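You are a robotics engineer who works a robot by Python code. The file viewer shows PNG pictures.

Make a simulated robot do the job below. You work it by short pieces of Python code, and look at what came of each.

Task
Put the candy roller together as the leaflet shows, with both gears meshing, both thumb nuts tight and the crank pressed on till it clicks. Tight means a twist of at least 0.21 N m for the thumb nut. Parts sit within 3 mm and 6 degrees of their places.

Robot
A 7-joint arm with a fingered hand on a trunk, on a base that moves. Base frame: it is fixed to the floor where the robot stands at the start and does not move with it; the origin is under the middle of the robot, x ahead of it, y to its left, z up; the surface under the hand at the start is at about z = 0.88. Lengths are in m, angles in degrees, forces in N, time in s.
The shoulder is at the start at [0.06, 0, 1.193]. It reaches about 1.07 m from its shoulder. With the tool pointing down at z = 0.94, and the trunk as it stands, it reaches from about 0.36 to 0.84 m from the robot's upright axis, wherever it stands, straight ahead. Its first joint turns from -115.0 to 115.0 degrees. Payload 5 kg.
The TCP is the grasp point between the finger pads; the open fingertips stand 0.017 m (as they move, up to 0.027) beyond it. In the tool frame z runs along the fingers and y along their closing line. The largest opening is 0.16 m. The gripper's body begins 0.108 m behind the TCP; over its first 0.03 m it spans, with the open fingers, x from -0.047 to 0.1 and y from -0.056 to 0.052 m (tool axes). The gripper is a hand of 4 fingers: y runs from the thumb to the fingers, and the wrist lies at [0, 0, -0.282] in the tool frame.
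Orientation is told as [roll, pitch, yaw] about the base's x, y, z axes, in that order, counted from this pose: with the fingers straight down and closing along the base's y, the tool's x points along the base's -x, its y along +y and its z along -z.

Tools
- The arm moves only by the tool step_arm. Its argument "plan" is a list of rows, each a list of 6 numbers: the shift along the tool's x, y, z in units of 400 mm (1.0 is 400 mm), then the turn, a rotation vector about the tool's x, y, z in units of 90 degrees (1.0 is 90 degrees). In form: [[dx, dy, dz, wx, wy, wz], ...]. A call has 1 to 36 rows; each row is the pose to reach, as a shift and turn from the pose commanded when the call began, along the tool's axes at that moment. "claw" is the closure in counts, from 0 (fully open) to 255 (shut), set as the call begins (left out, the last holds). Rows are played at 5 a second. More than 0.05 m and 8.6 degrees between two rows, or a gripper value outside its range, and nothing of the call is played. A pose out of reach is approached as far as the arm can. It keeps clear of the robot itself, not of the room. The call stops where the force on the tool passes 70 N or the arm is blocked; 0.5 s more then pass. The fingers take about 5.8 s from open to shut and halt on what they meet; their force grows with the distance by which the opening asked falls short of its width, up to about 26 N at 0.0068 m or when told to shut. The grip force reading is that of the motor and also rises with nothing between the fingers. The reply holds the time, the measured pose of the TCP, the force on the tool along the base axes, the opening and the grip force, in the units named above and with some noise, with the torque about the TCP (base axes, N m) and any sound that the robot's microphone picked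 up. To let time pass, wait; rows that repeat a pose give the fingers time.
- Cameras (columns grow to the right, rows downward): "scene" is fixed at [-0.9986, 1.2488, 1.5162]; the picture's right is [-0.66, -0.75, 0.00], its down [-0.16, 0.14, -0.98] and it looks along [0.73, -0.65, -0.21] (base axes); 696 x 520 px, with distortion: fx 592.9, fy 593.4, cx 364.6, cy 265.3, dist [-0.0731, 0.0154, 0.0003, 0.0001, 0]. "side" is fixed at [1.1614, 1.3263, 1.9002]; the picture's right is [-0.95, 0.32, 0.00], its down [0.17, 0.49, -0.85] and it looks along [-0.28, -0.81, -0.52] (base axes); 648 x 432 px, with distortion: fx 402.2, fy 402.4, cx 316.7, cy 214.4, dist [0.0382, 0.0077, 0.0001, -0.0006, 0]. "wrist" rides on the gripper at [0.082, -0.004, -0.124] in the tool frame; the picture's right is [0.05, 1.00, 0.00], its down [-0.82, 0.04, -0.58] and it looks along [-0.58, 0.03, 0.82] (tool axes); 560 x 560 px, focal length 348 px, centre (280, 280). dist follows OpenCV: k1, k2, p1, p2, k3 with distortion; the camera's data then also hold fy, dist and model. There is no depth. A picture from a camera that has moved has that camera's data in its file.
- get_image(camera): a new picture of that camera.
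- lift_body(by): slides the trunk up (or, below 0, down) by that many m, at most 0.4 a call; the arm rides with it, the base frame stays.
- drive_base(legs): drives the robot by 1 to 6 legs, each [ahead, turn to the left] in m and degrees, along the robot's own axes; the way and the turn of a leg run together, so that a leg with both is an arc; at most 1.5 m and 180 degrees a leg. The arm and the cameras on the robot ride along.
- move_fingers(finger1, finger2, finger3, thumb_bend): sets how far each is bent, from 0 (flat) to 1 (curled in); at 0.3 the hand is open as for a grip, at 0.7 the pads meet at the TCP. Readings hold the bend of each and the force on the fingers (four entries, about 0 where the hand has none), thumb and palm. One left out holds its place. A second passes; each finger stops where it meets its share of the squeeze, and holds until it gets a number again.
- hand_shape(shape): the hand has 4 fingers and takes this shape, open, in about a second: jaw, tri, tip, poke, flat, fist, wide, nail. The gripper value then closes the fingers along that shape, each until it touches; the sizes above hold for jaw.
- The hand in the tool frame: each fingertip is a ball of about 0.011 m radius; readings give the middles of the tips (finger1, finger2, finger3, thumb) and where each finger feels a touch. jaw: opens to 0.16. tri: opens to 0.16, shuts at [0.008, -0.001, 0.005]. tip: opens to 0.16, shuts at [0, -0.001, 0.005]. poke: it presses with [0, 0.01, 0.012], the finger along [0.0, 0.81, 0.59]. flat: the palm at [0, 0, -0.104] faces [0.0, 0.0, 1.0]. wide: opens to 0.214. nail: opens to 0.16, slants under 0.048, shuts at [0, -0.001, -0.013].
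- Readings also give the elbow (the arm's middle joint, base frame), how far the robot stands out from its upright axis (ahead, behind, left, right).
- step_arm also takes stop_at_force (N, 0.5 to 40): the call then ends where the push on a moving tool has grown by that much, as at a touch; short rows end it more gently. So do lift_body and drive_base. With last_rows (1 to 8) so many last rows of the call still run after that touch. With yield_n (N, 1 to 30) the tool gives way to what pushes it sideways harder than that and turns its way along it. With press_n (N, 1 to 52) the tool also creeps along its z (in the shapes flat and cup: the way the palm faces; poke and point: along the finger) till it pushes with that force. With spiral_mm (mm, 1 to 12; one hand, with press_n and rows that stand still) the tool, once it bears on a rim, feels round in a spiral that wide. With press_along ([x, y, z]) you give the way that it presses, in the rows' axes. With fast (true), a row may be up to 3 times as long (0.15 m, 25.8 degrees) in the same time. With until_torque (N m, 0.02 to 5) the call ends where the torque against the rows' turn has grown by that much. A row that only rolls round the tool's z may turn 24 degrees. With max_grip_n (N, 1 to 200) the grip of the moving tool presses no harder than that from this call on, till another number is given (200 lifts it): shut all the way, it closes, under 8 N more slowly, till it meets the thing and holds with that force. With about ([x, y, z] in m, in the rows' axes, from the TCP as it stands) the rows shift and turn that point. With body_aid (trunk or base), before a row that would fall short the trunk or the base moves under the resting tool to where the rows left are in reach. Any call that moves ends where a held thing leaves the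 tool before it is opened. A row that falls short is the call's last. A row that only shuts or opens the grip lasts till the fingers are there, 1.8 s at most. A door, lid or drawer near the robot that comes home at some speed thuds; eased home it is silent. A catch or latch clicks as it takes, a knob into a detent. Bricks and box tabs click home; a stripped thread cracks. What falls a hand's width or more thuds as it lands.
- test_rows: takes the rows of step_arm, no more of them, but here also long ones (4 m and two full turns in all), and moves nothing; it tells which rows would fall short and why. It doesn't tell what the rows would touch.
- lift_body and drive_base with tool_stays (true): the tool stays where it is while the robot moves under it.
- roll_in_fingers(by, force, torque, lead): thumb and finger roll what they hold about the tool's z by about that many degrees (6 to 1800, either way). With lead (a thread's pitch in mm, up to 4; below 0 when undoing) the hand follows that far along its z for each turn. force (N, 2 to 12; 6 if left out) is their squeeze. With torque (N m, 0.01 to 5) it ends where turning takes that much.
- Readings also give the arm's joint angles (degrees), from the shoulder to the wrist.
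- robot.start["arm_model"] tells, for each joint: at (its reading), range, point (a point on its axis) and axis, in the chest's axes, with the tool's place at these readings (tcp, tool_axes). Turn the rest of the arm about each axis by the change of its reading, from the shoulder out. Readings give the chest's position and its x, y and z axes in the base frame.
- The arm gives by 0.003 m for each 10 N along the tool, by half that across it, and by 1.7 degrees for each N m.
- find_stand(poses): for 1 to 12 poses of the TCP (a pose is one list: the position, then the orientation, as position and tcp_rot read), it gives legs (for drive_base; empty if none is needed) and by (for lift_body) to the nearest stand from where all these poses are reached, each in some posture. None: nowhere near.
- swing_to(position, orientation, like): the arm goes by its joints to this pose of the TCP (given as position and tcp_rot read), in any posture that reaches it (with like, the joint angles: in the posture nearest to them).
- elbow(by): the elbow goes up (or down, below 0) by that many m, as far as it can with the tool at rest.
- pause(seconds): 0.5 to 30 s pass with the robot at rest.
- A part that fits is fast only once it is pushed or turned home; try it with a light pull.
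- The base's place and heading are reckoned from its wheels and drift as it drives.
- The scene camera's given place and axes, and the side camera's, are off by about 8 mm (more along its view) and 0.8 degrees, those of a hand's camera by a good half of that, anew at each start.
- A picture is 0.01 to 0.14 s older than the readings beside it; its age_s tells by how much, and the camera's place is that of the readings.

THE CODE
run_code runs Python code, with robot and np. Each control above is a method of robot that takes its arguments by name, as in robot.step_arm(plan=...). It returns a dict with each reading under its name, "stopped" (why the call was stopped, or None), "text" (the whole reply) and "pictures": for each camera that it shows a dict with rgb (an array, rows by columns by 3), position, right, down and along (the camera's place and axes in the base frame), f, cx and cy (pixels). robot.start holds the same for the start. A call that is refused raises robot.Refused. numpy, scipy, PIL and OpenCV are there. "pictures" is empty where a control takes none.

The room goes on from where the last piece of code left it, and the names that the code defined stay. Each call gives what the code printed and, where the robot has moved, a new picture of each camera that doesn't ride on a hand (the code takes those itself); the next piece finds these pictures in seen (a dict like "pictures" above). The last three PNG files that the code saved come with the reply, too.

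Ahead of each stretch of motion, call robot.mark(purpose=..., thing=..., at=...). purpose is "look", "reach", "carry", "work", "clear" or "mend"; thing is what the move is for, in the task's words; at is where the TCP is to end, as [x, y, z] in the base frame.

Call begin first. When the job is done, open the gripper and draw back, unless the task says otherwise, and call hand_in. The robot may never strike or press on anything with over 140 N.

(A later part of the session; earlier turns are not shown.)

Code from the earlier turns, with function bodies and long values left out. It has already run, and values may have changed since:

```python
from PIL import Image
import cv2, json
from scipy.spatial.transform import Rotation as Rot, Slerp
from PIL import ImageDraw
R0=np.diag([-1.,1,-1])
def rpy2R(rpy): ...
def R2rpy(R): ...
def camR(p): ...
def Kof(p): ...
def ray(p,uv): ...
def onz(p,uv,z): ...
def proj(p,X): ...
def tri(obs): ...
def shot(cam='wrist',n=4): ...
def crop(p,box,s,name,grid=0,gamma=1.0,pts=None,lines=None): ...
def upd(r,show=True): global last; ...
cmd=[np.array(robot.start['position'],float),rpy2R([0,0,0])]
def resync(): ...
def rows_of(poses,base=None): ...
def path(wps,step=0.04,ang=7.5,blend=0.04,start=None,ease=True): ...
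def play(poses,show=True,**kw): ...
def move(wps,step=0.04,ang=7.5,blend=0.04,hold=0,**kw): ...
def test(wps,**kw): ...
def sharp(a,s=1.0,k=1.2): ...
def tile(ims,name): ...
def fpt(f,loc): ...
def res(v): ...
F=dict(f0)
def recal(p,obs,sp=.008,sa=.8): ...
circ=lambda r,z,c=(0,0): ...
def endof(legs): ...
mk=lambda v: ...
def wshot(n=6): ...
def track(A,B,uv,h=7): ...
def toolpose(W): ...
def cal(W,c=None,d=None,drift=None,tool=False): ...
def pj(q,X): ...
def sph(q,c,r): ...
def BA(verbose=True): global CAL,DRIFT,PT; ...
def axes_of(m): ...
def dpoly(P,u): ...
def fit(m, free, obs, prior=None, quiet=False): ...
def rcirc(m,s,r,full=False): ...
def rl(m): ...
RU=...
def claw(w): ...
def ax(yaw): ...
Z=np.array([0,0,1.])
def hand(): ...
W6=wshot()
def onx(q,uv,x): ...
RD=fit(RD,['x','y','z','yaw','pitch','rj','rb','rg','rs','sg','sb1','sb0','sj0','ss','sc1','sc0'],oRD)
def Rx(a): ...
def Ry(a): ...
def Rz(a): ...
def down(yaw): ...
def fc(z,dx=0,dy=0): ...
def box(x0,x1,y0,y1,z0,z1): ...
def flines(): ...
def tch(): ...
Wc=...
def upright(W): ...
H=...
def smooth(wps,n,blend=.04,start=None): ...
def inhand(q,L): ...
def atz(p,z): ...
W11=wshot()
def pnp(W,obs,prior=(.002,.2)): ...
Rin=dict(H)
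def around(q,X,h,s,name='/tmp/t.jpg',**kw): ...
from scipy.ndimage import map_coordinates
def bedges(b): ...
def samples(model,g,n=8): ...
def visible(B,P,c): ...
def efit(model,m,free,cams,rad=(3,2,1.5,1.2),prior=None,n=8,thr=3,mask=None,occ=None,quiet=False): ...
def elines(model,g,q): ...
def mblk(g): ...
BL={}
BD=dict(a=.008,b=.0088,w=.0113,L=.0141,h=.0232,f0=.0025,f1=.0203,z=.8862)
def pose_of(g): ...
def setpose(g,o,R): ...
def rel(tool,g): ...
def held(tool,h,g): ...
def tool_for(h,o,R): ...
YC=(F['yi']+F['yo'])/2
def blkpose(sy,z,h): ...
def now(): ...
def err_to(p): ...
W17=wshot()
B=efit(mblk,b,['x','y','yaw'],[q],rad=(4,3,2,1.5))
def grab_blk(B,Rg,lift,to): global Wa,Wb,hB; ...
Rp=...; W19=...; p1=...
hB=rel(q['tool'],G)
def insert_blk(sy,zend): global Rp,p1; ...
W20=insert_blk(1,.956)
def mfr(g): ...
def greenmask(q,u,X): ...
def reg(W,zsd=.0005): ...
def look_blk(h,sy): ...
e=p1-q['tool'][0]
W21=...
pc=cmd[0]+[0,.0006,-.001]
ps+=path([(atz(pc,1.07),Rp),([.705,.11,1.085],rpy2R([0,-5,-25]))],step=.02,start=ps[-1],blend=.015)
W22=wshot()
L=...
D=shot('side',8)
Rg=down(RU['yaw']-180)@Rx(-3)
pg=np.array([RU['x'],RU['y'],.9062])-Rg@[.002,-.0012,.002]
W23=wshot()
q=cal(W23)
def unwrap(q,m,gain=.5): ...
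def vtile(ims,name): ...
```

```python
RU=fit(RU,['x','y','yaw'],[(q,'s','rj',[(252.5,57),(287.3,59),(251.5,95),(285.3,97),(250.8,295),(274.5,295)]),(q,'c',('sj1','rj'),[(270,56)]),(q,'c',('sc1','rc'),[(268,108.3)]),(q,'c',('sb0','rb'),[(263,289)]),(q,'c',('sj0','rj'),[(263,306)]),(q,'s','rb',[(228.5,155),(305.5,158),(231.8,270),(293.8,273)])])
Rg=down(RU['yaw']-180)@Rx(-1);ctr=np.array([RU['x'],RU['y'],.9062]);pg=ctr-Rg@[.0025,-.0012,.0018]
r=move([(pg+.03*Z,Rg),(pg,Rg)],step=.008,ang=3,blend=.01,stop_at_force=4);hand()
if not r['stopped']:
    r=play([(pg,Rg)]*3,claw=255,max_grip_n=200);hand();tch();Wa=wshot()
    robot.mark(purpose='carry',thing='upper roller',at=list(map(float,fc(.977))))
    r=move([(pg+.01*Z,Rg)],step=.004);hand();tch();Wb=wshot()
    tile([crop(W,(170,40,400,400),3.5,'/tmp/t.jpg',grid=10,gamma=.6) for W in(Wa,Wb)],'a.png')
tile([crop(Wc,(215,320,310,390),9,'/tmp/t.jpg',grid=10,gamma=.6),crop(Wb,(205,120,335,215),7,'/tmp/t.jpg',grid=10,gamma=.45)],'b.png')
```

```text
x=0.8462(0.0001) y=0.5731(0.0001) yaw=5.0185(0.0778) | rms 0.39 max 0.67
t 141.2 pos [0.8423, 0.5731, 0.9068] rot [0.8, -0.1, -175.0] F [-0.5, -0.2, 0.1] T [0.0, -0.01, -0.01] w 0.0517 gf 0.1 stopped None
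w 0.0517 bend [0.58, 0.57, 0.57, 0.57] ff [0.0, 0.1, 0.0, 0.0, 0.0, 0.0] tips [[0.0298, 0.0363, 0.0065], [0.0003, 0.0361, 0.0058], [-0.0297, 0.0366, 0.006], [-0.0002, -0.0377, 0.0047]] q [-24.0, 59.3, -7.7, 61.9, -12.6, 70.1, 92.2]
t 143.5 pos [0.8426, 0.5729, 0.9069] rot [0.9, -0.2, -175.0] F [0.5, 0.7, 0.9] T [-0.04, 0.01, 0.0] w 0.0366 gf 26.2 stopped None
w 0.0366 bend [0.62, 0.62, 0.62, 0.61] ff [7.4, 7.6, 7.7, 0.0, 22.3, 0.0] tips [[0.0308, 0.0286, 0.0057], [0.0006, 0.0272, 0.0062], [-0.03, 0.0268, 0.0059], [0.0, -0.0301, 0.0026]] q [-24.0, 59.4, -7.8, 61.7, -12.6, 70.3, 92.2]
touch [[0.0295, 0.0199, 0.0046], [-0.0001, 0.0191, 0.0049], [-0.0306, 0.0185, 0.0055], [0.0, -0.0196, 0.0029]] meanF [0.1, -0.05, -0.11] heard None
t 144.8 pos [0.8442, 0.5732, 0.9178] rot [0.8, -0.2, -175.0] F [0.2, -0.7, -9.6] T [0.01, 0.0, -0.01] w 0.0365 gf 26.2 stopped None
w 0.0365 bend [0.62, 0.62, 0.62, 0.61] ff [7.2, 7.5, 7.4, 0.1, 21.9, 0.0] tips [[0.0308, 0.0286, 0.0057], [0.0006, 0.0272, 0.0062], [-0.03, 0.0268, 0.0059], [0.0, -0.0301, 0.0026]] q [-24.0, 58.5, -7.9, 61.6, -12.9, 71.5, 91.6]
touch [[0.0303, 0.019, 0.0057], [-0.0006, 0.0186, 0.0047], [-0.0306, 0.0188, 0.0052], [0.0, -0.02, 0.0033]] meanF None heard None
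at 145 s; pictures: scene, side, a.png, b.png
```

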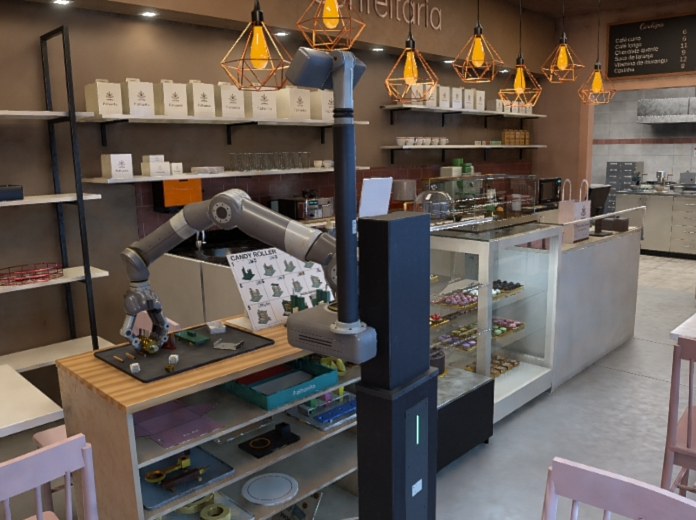

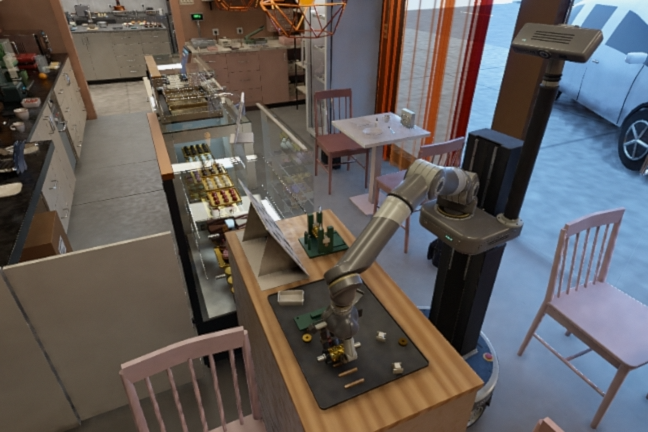

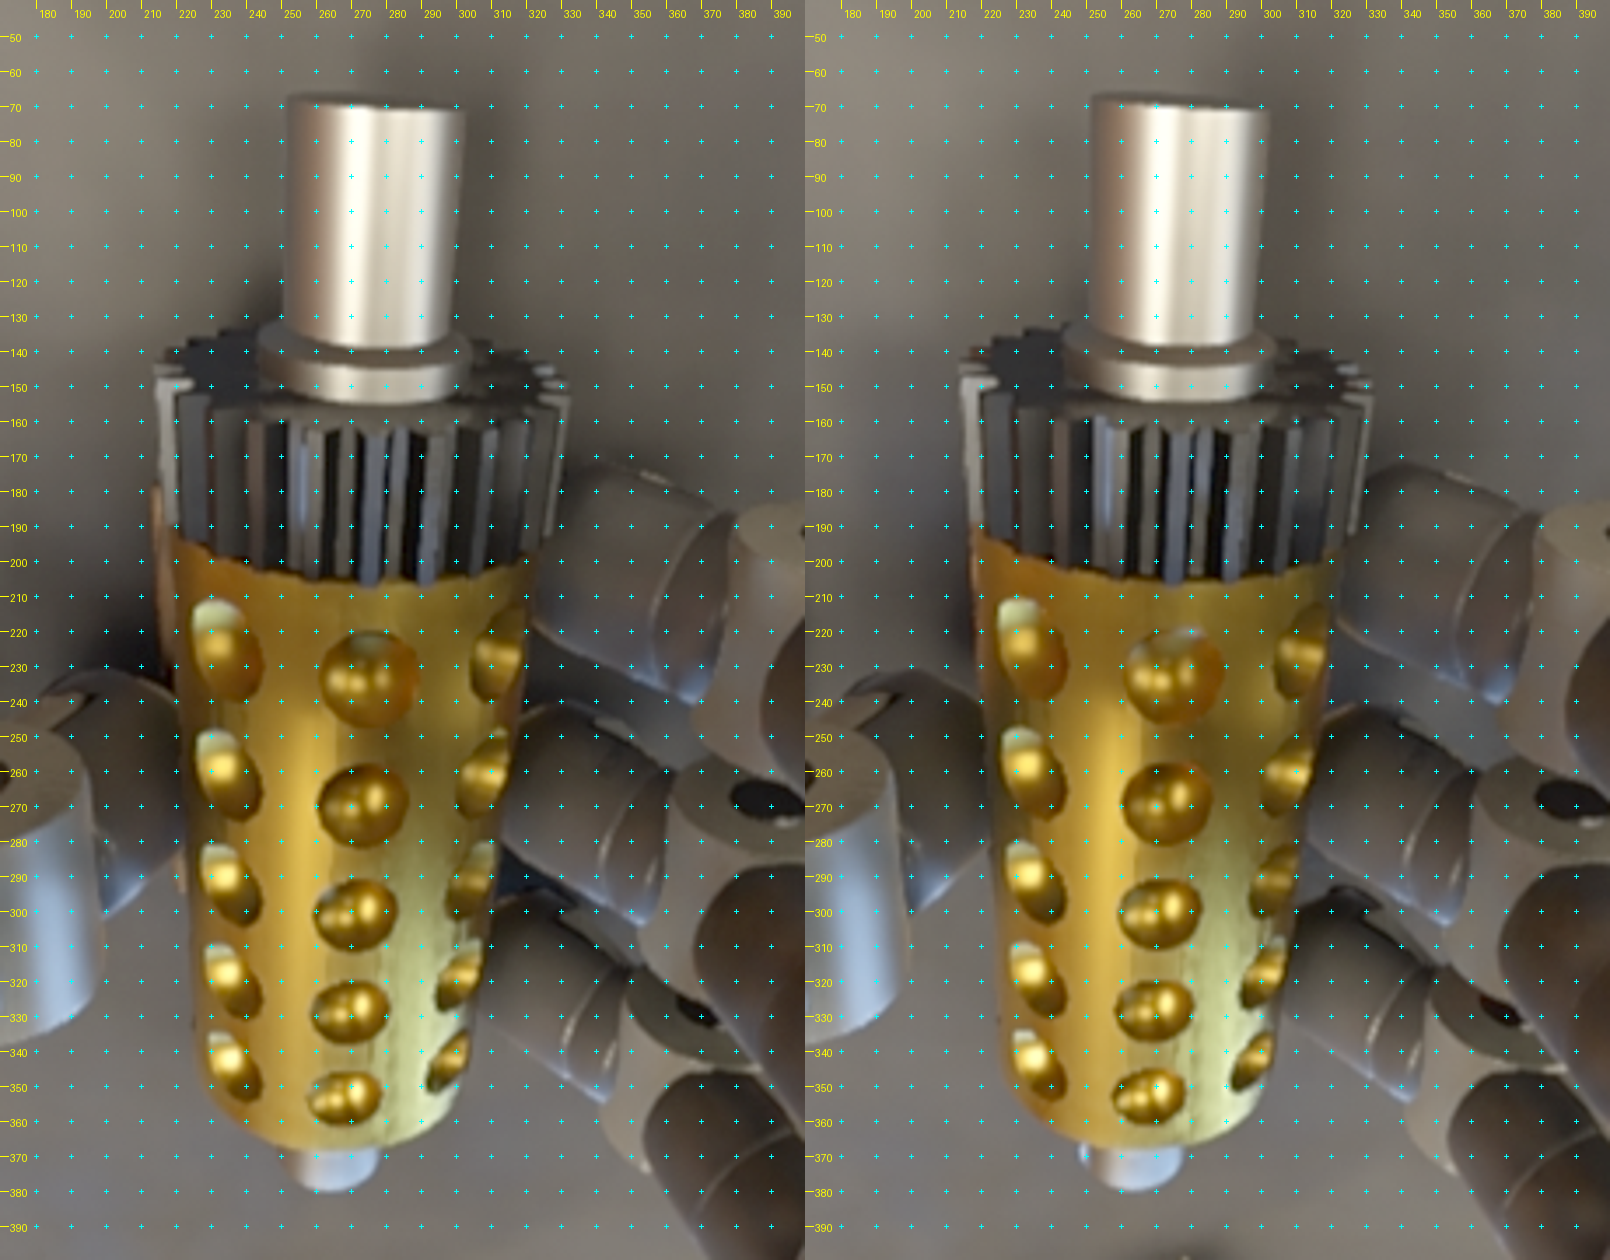

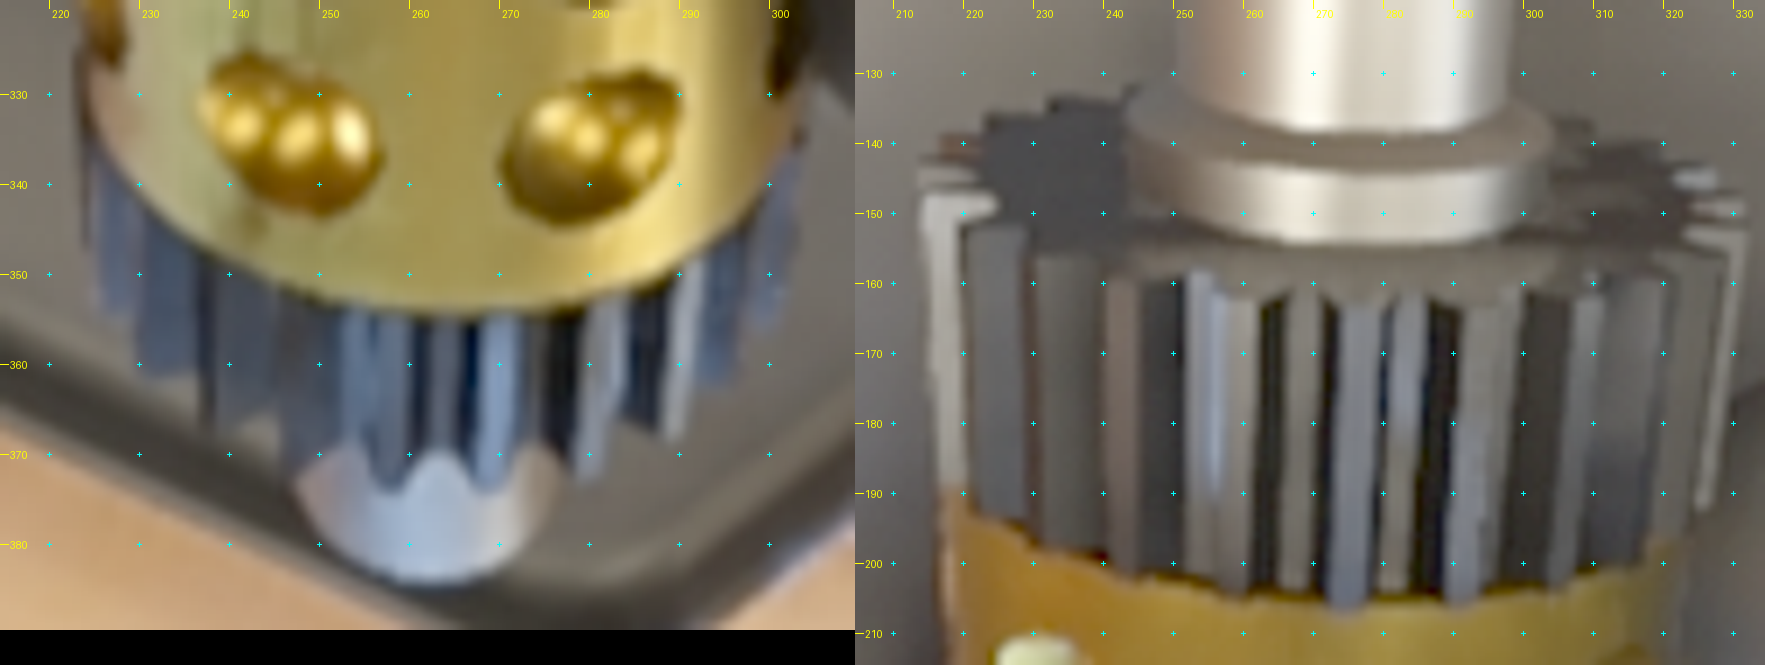

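```python
u=upright(Wb);m=dict(RU);m.update(x=-.003,y=0,z=-.002,yaw=180,pitch=0,sc1=.05,sg=.0474,sb1=.0336,sb0=-.0466,sj0=-.07,rc=.0107)
HU=fit(m,['x','y','z','yaw','pitch'],[(u,'c',('sj1','rj'),[(277,70)]),(u,'s','rj',[(251,68),(302.5,72),(250.3,130),(298,130),(250.5,371),(277.5,371)]),(u,'c',('sc1','rc'),[(275,144.3)]),(u,'s','rg',[(213.3,148),(332,153)]),(u,'c',('sb1','rg'),[(275,206.7)]),(u,'s','rb',[(216.5,192),(323,198),(224.3,338),(304.5,340)]),(u,'c',('sb0','rb'),[(265,367.7)]),(u,'c',('sj0','rj'),[(264,379.5)])],prior=dict(pitch=(0,.2)))
offU=R0@[HU['x'],HU['y'],HU['z']];print(offU)
Rp=down(F['yaw']-90-(HU['yaw']-180))@Rx(-4)
r=play(smooth([(pg+[0,0,.085],Rg),([.78,.40,.992],down(-135)@Rx(-1)),([.705,.20,1.0],down(-90)@Rx(-2))],36,blend=.03));hand();tch()
Wd=wshot();u=upright(Wd);crop(u,(170,40,400,400),2.5,'a.png',lines=rl(HU),gamma=.7)
```

```text
x=-0.0041(0.0001) y=-0.0003(0.0001) z=-0.0014(0.0002) yaw=179.9204(0.0537) pitch=-0.3317(0.1300) | rms 0.66 max 1.55
[ 0.0041 -0.0003  0.0014]
t 152.5 pos [0.7047, 0.1999, 0.9995] rot [2.1, 0.0, -90.0] F [0.1, 0.3, -10.2] T [-0.07, -0.06, -0.01] w 0.0366 gf 26.2 stopped None
w 0.0366 bend [0.62, 0.62, 0.62, 0.61] ff [8.0, 7.1, 7.2, 0.1, 22.4, 0.0] tips [[0.0299, 0.0268, 0.0055], [0.0006, 0.0272, 0.0062], [-0.03, 0.0268, 0.0059], [0.0, -0.0301, 0.0026]] q [18.8, 20.1, 7.0, 117.3, -15.9, 47.4, -11.8]
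touch [[0.0299, 0.0194, 0.0053], [-0.0003, 0.0188, 0.005], [-0.0307, 0.0191, 0.0047], [-0.0004, -0.0203, 0.0031]] meanF None heard None
at 152 s; pictures: scene, side, a.png
```

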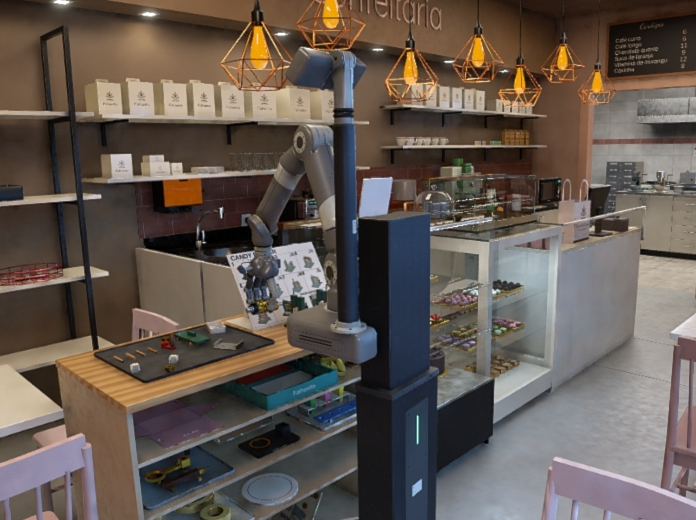

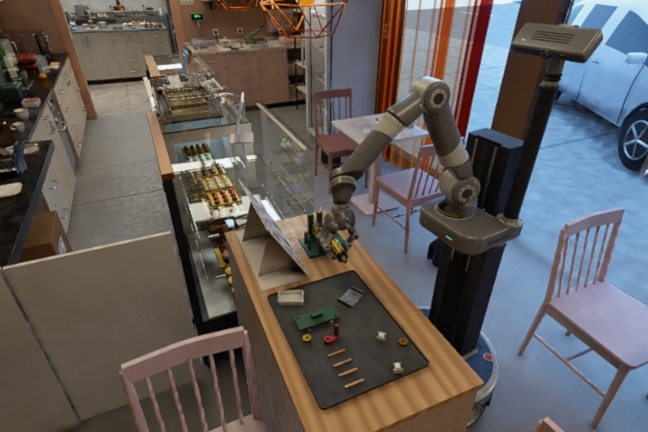

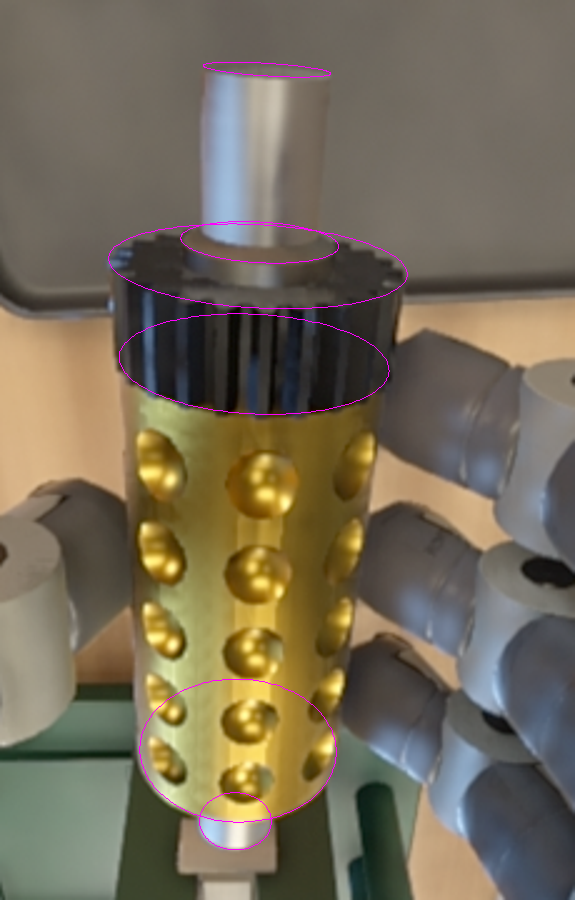

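```python
p1=fc(1.024,0,-.0003)-Rp@offU
r=play(smooth([([.705,.185,1.075],Rp),(atz(p1,1.075),Rp),(p1,Rp)],26,blend=.025));hand()
W24=wshot();q=reg(W24)
crop(q,(150,40,400,420),3,'a.png',lines=flines()+inhand(q,rl(HU)),gamma=.7)
e=p1-q['tool'][0];print(e,R2rpy(q['tool'][1]),R2rpy(Rp))
```

```text
t 157.9 pos [0.7062, -0.0025, 1.025] rot [4.2, 0.0, -88.1] F [-0.9, 0.5, -10.4] T [-0.05, 0.0, 0.01] w 0.0366 gf 26.3 stopped None
w 0.0366 bend [0.62, 0.62, 0.62, 0.61] ff [8.0, 7.1, 7.2, 0.0, 22.4, 0.0] tips [[0.0299, 0.0268, 0.0055], [0.0006, 0.0272, 0.0062], [-0.03, 0.0268, 0.0059], [0.0, -0.0301, 0.0026]] q [38.2, 22.7, 2.3, 108.4, -12.3, 52.7, -42.9]
reg [-0.0003 -0.0012  0.    ]
[0.0006 0.0011 0.0015] [  4.235    0.1304 -88.0398] [  4.       0.     -88.0744]
at 158 s; pictures: scene, side, a.png
```

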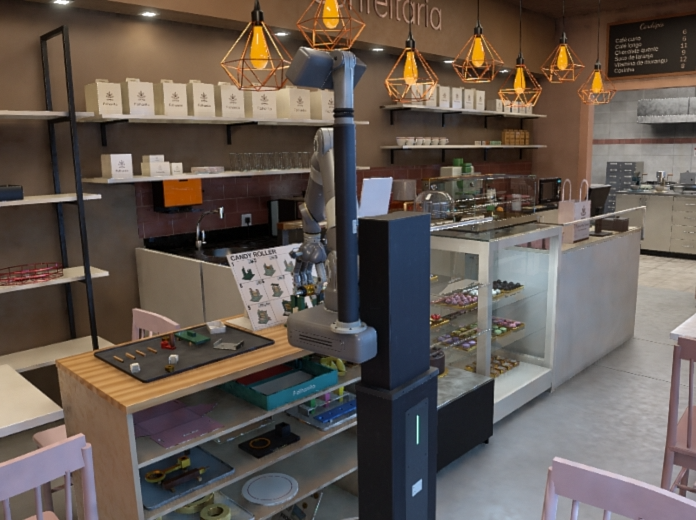

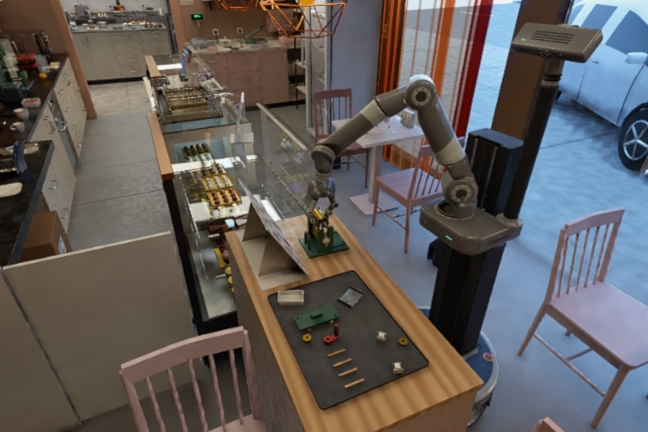

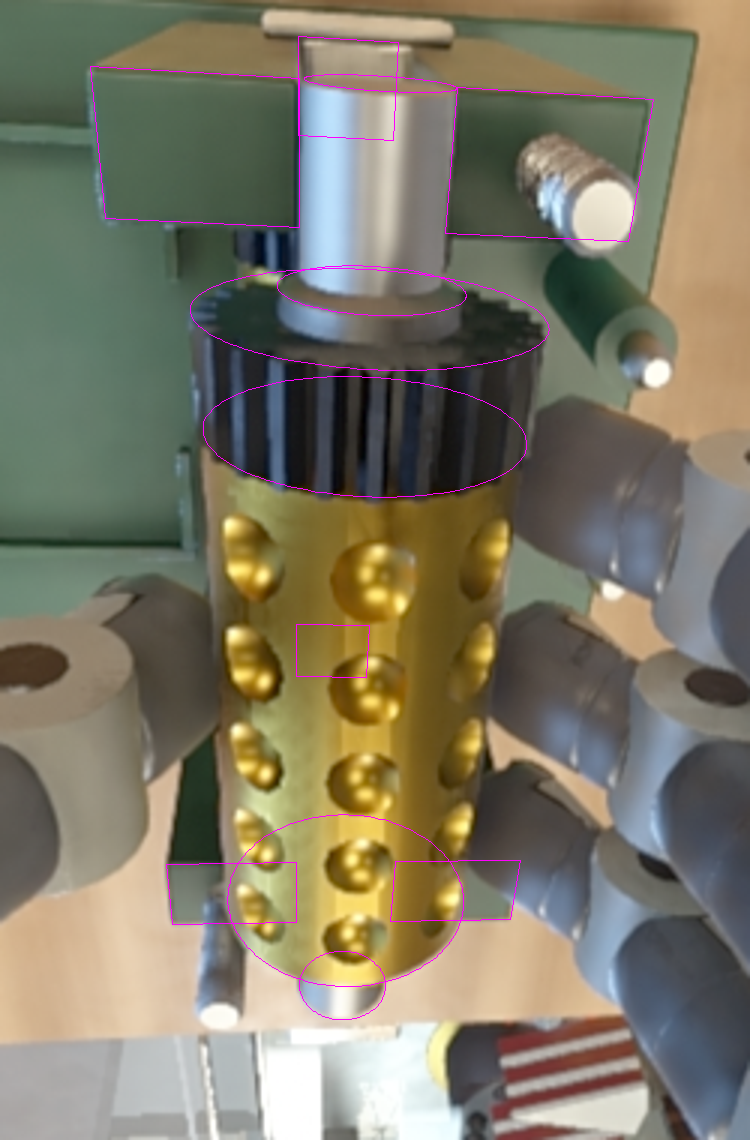

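```python
pc=cmd[0]+[e[0]+.0002,e[1],0];dz=p1[2]-1.024+e[2]
r=move([(pc-.001*Z,Rp),(atz(pc,.9745+dz-.003),Rp)],step=.004,blend=.001,stop_at_force=11,hold=1);hand();tch()
W25=wshot();q=reg(W25);p,R=q['tool'];print(Rz(-F['yaw'])@(p+R@offU-fc(0)))
crop(q,(150,40,400,420),3,'a.png',lines=flines()+inhand(q,rl(HU)),gamma=.7)
```

```text
t 161.7 pos [0.7084, -0.0007, 0.9791] rot [4.2, 0.0, -88.1] F [-1.2, -0.6, -4.6] T [-0.05, 0.03, 0.0] w 0.0366 gf 25.9 stopped stopped in row 16: the force on the tool changed by as much as was asked; the commanded pose now lies on the row's line, as far along as the tool got

w 0.0366 bend [0.62, 0.62, 0.62, 0.61] ff [8.3, 7.5, 7.5, 0.0, 24.4, 0.0] tips [[0.03, 0.027, 0.0047], [0.0006, 0.0272, 0.0062], [-0.03, 0.0268, 0.0059], [0.0, -0.0301, 0.0026]] q [37.9, 27.0, 2.2, 109.8, -10.5, 45.9, -40.9]
touch [[0.03, 0.019, 0.0057], [0.0, 0.0189, 0.0051], [-0.0305, 0.0197, 0.0062], [0.0, -0.0212, 0.003]] meanF None heard None
reg [-0.0008 -0.0012 -0.0006]
[ 0.0007 -0.0001  0.9766]
at 162 s; pictures: scene, side, a.png
```

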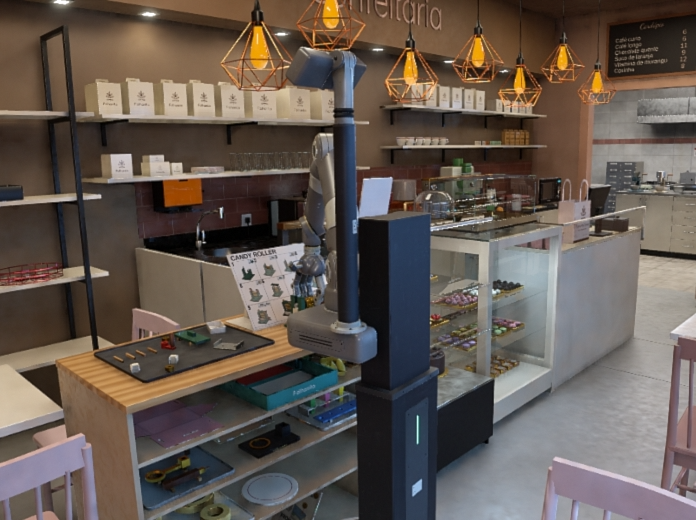

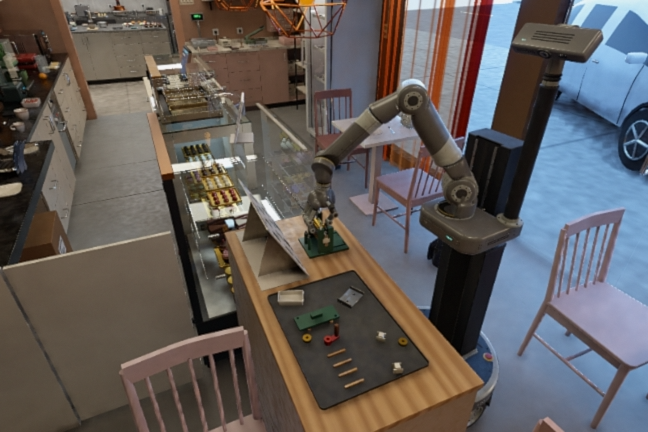

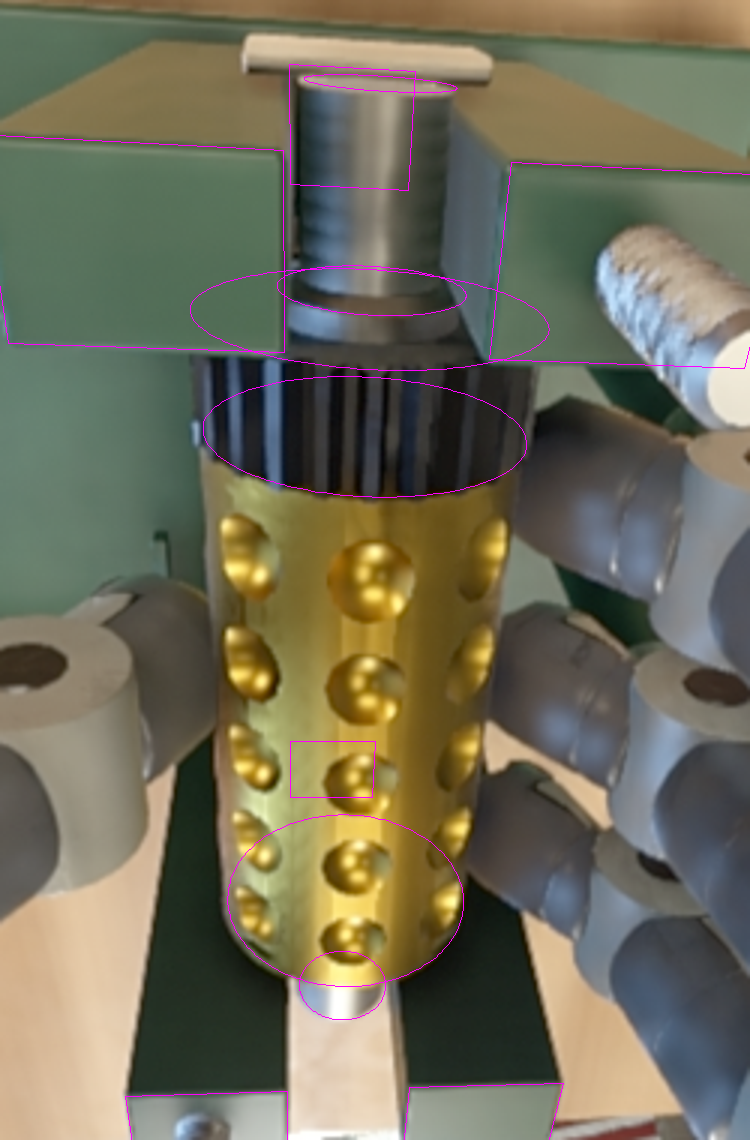

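```python
cmd[0]=atz(pc,p[2]+.001);cmd[1]=Rp
robot.mark(purpose='clear',thing='upper roller',at=list(map(float,atz(pc,1.075))))
ps=[(cmd[0]-.0007*Z,Rp)]*3
ps+=path([(atz(pc,1.075),Rp)],step=.02,start=ps[-1])
r=play(ps,claw=claw(.052));hand()
W26=wshot();q=reg(W26);print('tool-cmd',q['tool'][0]-cmd[0])
Rup=dict(HU);Rup.update(x=F['x'],y=F['y'],z=.976,yaw=F['yaw']+90,pitch=0)
crop(q,(150,20,400,330),3,'c.png',lines=rl(Rup),gamma=.7)
b=dict(BL['blk3'],**BD);Rg=down(b['yaw']+180)@Rx(-3);pg=np.array([b['x'],b['y'],.9015])-Rg@[0,-.001,.005]
robot.mark(purpose='reach',thing='bearing block',at=list(map(float,pg)))
upd(robot.hand_shape(shape='tip'))
r=play(smooth([([.70,.2,1.075],down(-130)),(pg+.09*Z,Rg),(pg+.04*Z,Rg)],25),claw=claw(.036));hand()
W27=wshot();q=cal(W27);B=efit(mblk,b,['x','y','yaw'],[q],rad=(3,2,1.5));print(b['x'],b['y'],b['yaw'],q['tool'][0]-cmd[0])
crop(q,(0,0,560,460),2,'a.png',lines=elines(mblk,B,q))
```

```text
t 165.5 pos [0.7068, -0.0, 1.0733] rot [4.2, 0.1, -88.1] F [0.2, 0.0, 0.4] T [0.0, -0.01, -0.04] w 0.0529 gf 0.1 stopped None
w 0.0529 bend [0.57, 0.57, 0.57, 0.57] ff [0.0, 0.0, 0.1, 0.1, 0.0, 0.0] tips [[0.0298, 0.0359, 0.006], [0.0006, 0.0355, 0.0063], [-0.03, 0.036, 0.0063], [0.0001, -0.039, 0.0036]] q [37.7, 18.8, 1.9, 105.9, -14.4, 60.3, -45.1]
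reg [-0.     -0.001  -0.0002]
tool-cmd [-0.0012 -0.0001 -0.0018]
t 166.4 pos [0.7068, -0.0, 1.0734] rot [4.3, 0.1, -88.1] F [-0.8, 0.3, -0.6] T [-0.04, 0.0, 0.03] w 0.1592 gf 0.1 stopped None
t 171.8 pos [0.6926, 0.548, 0.9454] rot [3.0, 0.0, 144.4] F [-0.4, 0.2, -0.3] T [-0.02, 0.01, 0.01] w 0.035 gf 0.1 stopped None
w 0.035 bend [0.01, 0.61, 0.01, 0.62] ff [0.0, 0.0, 0.0, 0.0, 0.0, 0.0] tips [[0.0309, 0.1236, -0.0145], [-0.0002, 0.0283, 0.0063], [-0.0298, 0.1248, -0.0148], [-0.0003, -0.0298, 0.0041]] q [-29.2, 38.7, -4.9, 95.5, -12.4, 57.0, 143.9]
x=0.6931 y=0.5477 yaw=-35.7843 | n 155 med 0.40
0.6943956862342879 0.547762584294218 -35.8050825884394 [-0.0017  0.0008 -0.0019]
at 172 s; pictures: scene, side, c.png, a.png
```

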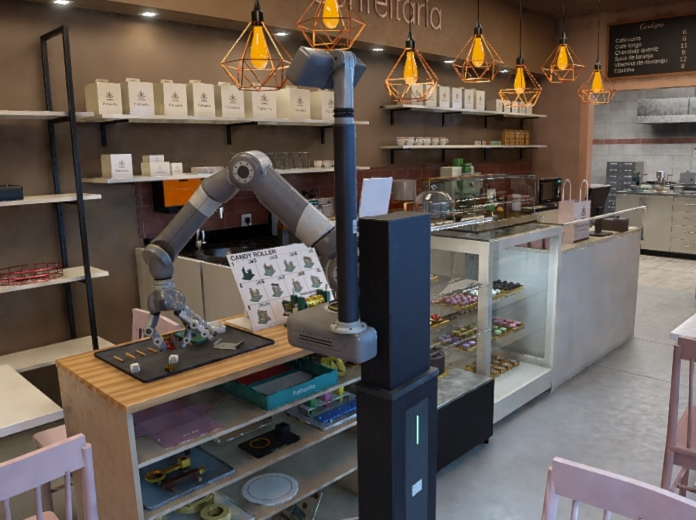

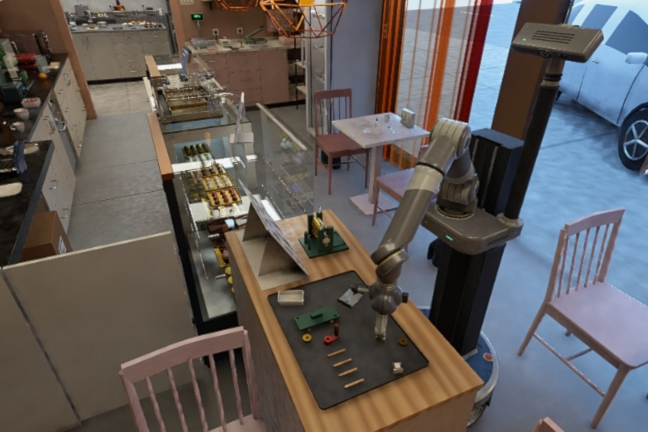

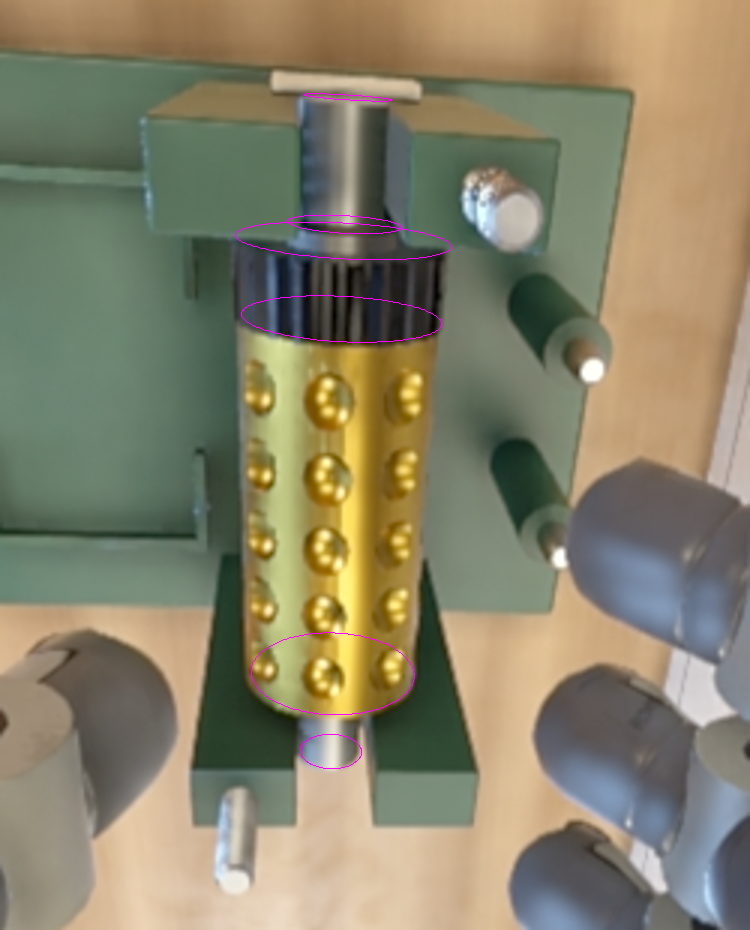

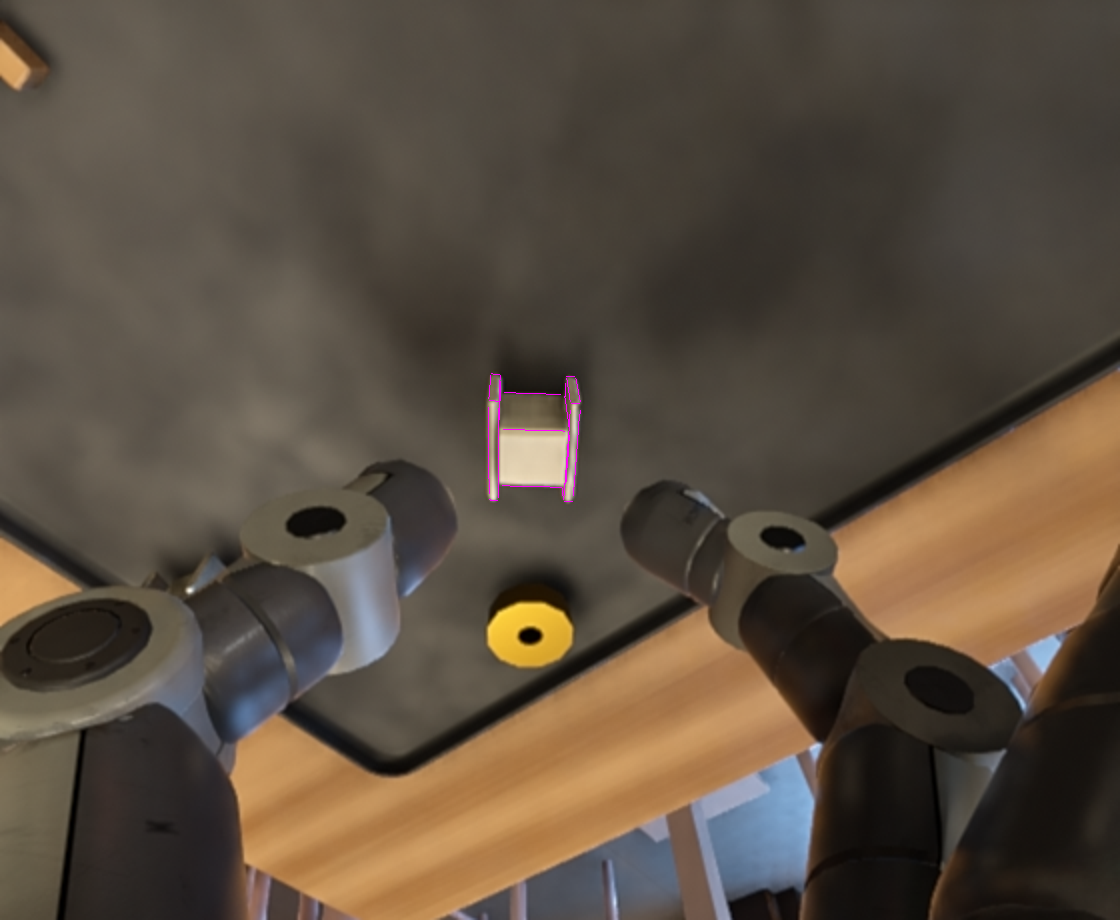

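```python
cmd[0]=cmd[0]+[-.0012,.0003,-.0017]
def escore(model,g,q):
    B_,P,T=samples(model,g,10);R,o=axes_of(g);ok=visible(B_,P,R.T@(q['position']-o));X=(o+P@R.T)[ok];u=pj(q,X);t=pj(q,X+1e-4*T[ok]@R.T)-u;t/=np.linalg.norm(t,axis=1)[:,None];N=np.c_[-t[:,1],t[:,0]]
    im=q['rgb'].astype(float).mean(2);f=lambda C:map_coordinates(im,[C[:,1],C[:,0]],order=1);return np.sqrt(abs(f(u+N)-f(u-N))).mean()
def grab_blk(B,Rg,lift,to):
    global hB,Wa,Wb
    pg=np.array([B['x'],B['y'],.9022])-Rg@[0,-.0008,.0048];e=now()[0]-cmd[0];pc=pg-e*[1,1,.4]
    r=move([(pc-.018*Rg[:,2],Rg),(pc,Rg)],step=.008,ang=3,blend=.01,stop_at_force=4)
    if r['stopped']: return False
    Wa=wshot();qa=cal(Wa);Ba=efit(mblk,B,['x','y','yaw'],[qa],rad=(3,2,1.5));hB=rel(qa['tool'],Ba);print('before',hB[0],qa['tool'][0]-pg)
    r=play([(pc,Rg)]*2,claw=255,max_grip_n=14)
    robot.mark(purpose='carry',thing='bearing block',at=list(map(float,to)))
    r=move([(pc+lift,Rg)],step=.012);hand();tch();Wb=wshot();q=cal(Wb)
    c=[held(q['tool'],(hB[0]+[dx,dy,0],hB[1]),B) for dx in np.arange(-.001,.0011,.0005) for dy in np.arange(-.003,.0031,.00025)]
    G=max(c,key=lambda g:escore(mblk,g,q))
    G=efit(mblk,G,['x','y','z','yaw','roll','pitch'],[q],rad=(2,1.5,1.5),prior=dict(z=(G['z'],.0001),roll=(0,.3),pitch=(0,.1)));hB=rel(q['tool'],G);print(hB[0])
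    return True
ok=grab_blk(B,down(B['yaw']+180)@Rx(-3),.03*Z,fc(1.016,0,-YC))
if ok:
    p1,Rp=blkpose(-1,1.0145,hB);print(p1,R2rpy(Rp))
    r=play(smooth([([.70,.45,1.02],down(148)),([.71,.19,1.085],Rp),(atz(p1,1.085),Rp),(p1,Rp)],26,blend=.03));hand()
    W28=look_blk(hB,-1)
```

```text
t 173.8 pos [0.695, 0.5476, 0.9076] rot [3.0, 0.0, 144.4] F [0.0, -0.4, 0.3] T [0.02, 0.0, 0.0] w 0.035 gf 0.1 stopped None
x=0.6939 y=0.5476 yaw=-35.5356 | n 147 med 0.41
before [-0.001  -0.0014  0.0209] [ 0.0017 -0.0006  0.0001]
t 175.5 pos [0.6948, 0.5476, 0.9078] rot [3.0, 0.0, 144.4] F [-0.3, 0.0, -0.4] T [0.04, 0.02, 0.01] w 0.0189 gf 14.1 stopped None
t 176.8 pos [0.6945, 0.5467, 0.9371] rot [2.9, 0.0, 144.5] F [-0.1, -0.3, -0.3] T [0.01, -0.01, -0.03] w 0.0189 gf 14.2 stopped None
w 0.0189 bend [0.24, 0.66, 0.27, 0.66] ff [0.0, 13.0, 0.1, 0.0, 13.0, 0.0] tips [[0.0299, 0.0978, 0.0039], [0.0003, 0.0199, 0.0065], [-0.0302, 0.0941, 0.0045], [0.0001, -0.0205, 0.0043]] q [-28.6, 39.2, -4.4, 95.7, -12.5, 56.0, 144.4]
touch [None, [0.0004, 0.0123, 0.0052], None, [0.0006, -0.0108, 0.0038]] meanF None heard None
x=0.6917 y=0.5462 z=0.9157 yaw=-35.6406 roll=0.3021 pitch=0.0591 | n 156 med 0.34
[-0.0017  0.0003  0.0213]
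[ 0.7099 -0.0563  1.0358] [   3.2256    0.1515 -178.1732]
t 182.4 pos [0.7109, -0.0554, 1.0356] rot [3.5, 0.4, -177.9] F [0.7, 0.1, -0.9] T [0.0, 0.0, -0.01] w 0.0189 gf 14.1 stopped None
w 0.0189 bend [0.24, 0.66, 0.27, 0.66] ff [0.1, 12.9, 0.0, 0.0, 13.0, 0.1] tips [[0.0299, 0.0978, 0.0039], [0.0003, 0.0199, 0.0065], [-0.0302, 0.0941, 0.0045], [0.0001, -0.0205, 0.0043]] q [27.7, 26.9, -13.6, 100.7, -11.6, 59.4, 39.8]
reg [-0.001  0.    -0.   ]
block in frame [0.0002 0.0001 1.0142] [-0.3431 -0.332   0.1565] tool-cmd [ 0.      0.0002 -0.0003]
at 182 s; pictures: scene, side, a.png
```

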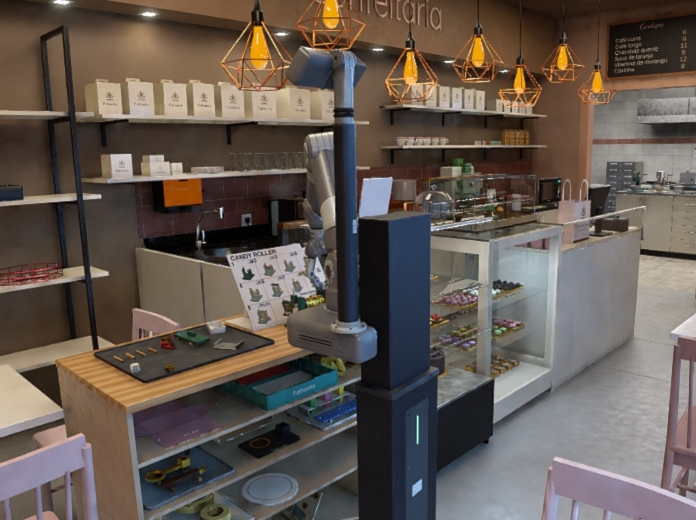

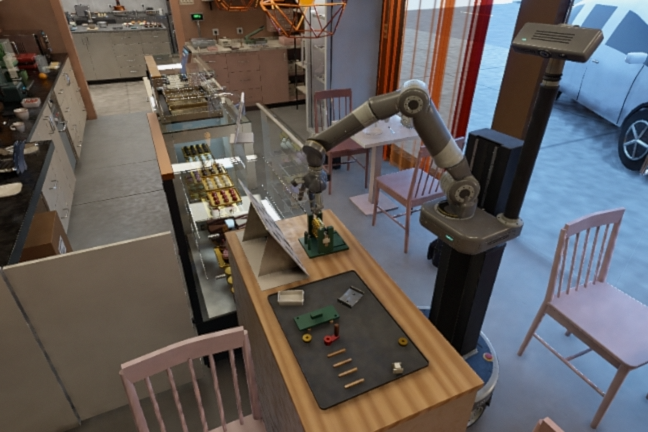

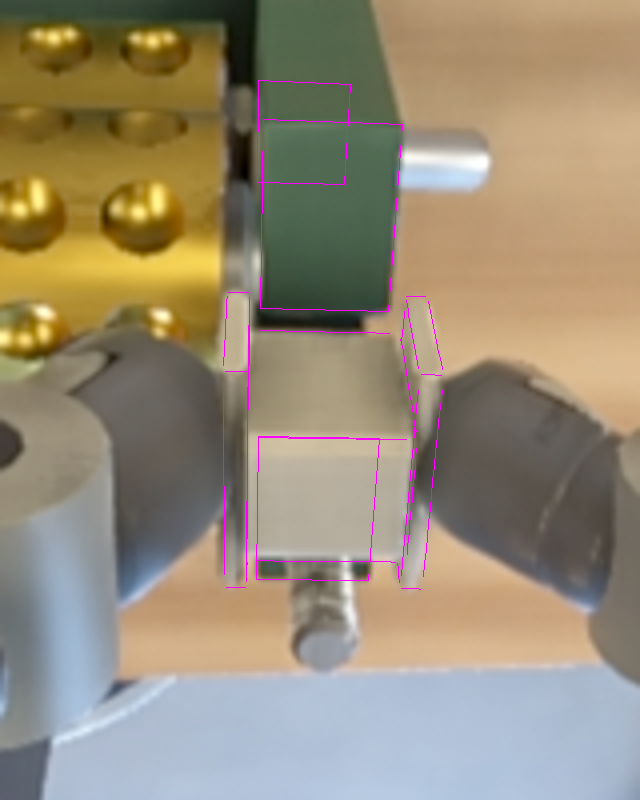

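```python
pc=cmd[0]+[-.0002,-.0002,0]
r=move([(pc-.019*Z,Rp)],step=.004,stop_at_force=2.5);hand()
W29=look_blk(hB,-1)
if not r['stopped']:
    robot.mark(purpose='clear',thing='bearing block',at=list(map(float,atz(pc,1.075))))
    ps=[(cmd[0].copy(),Rp)]*3
    ps+=path([(atz(pc,1.08),Rp),([.705,.07,1.085],down(-140))],step=.025,start=ps[-1],blend=.02)
    r=play(ps,claw=claw(.036));W30=wshot();q=reg(W30)
    G=setpose(dict(B),fc(.9845,0,-YC),Rz(F['yaw']));around(q,fc(.99,0,-YC),60,6,'b.png',lines=elines(mblk,G,q),grid=0)
    b=dict(BL['blk4'],**BD);b['x']+=.001;Rg=down(b['yaw'])@Rx(-3);pg=np.array([b['x'],b['y'],.9015])-Rg@[0,-.001,.005]
    robot.mark(purpose='reach',thing='bearing block',at=list(map(float,pg)))
    r=play(smooth([([.70,.3,1.075],down(-90)),(pg+.09*Z,Rg),(pg+.04*Z,Rg)],26));hand()
    W31=wshot();q=cal(W31);B=efit(mblk,b,['x','y','yaw'],[q],rad=(4,3,2,1.5));print(b['x'],b['y'],b['yaw'],q['tool'][0]-cmd[0])
    crop(q,(150,120,400,320),4,'c.png',lines=elines(mblk,B,q))
```

```text
t 183.7 pos [0.7121, -0.056, 1.0312] rot [3.5, 0.4, -177.9] F [-0.3, -0.5, -0.3] T [0.0, 0.02, 0.01] w 0.0189 gf 14.0 stopped stopped in row 4: the force on the tool changed by as much as was asked; the commanded pose now lies on the row's line, as far along as the tool got

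w 0.0189 bend [0.24, 0.66, 0.27, 0.66] ff [0.1, 13.1, 0.0, 0.1, 13.2, 0.1] tips [[0.0299, 0.0978, 0.0039], [0.0003, 0.0199, 0.0065], [-0.0302, 0.0941, 0.0045], [0.0001, -0.0205, 0.0043]] q [27.8, 27.3, -13.6, 100.9, -11.3, 58.7, 39.9]
reg [-0.0002 -0.0012 -0.0002]
block in frame [ 0.0001 -0.0004  1.0091] [-0.308  -0.312   0.1613] tool-cmd [-0.0022 -0.0006 -0.0008]
at 184 s; pictures: scene, side, a.png
```

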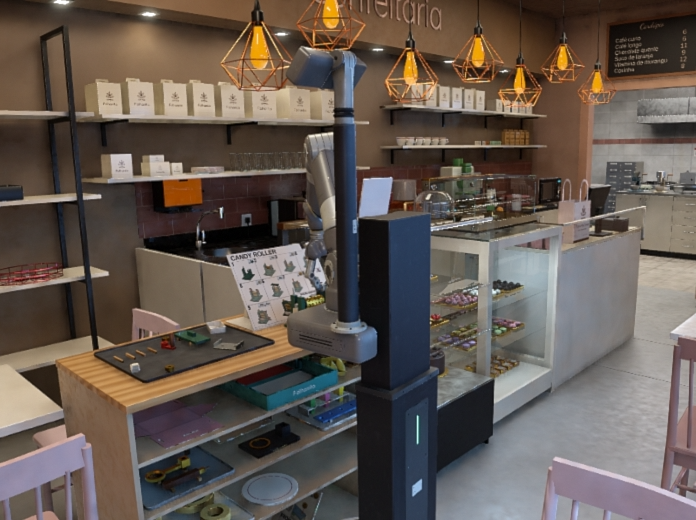

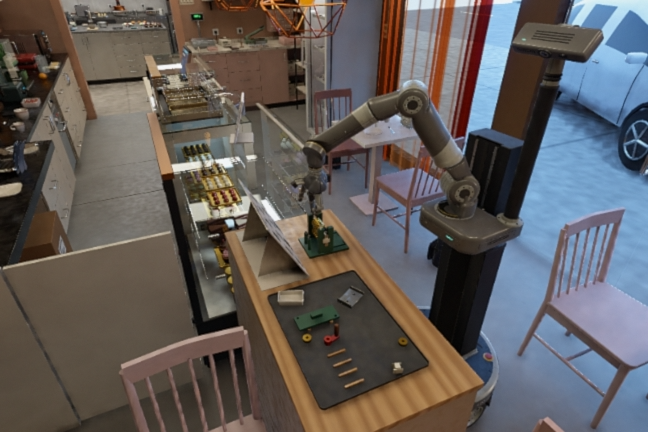

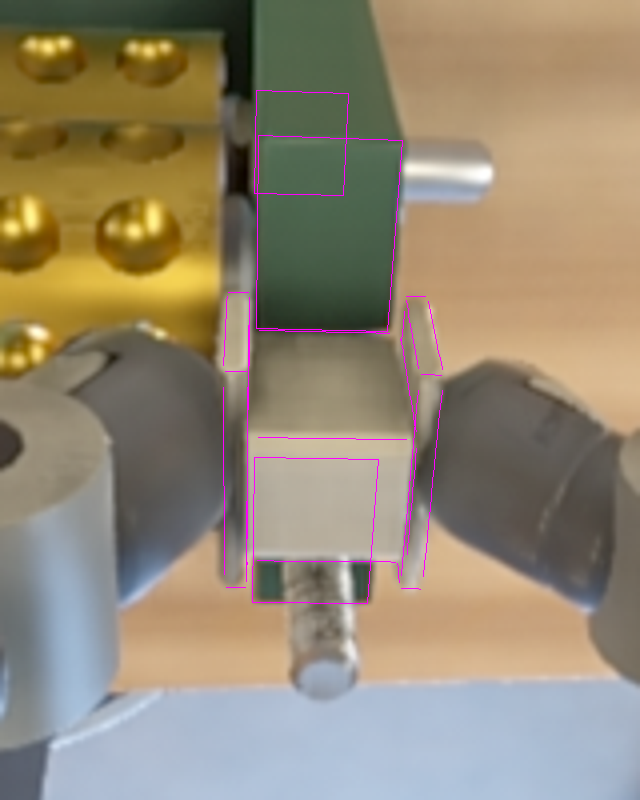

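```python
cmd[0]=atz(pc,cal(W29)['tool'][0][2]+.0003);cmd[1]=Rp
pc=cmd[0]+[-.0008,.0003,0]
r=move([(pc,Rp),(pc-.014*Z,Rp)],step=.003,blend=.0005,stop_at_force=3.5);hand()
W29=look_blk(hB,-1)
```

```text
t 185.5 pos [0.7099, -0.056, 1.0155] rot [3.5, 0.4, -177.9] F [0.5, -0.3, -0.6] T [0.0, 0.03, 0.0] w 0.0189 gf 14.1 stopped None
w 0.0189 bend [0.24, 0.65, 0.27, 0.66] ff [0.0, 13.5, 0.0, 0.0, 13.2, 0.1] tips [[0.0299, 0.0978, 0.0039], [0.0003, 0.0199, 0.0065], [-0.0302, 0.0941, 0.0045], [0.0001, -0.0205, 0.0043]] q [27.9, 28.4, -13.5, 101.6, -10.3, 56.6, 40.3]
reg [ 0.0001 -0.0007 -0.0011]
block in frame [-0.0006  0.0001  0.9947] [-0.3214 -0.3107  0.1637] tool-cmd [ 0.0003  0.0001 -0.0006]
at 186 s; pictures: scene, side, a.png
```

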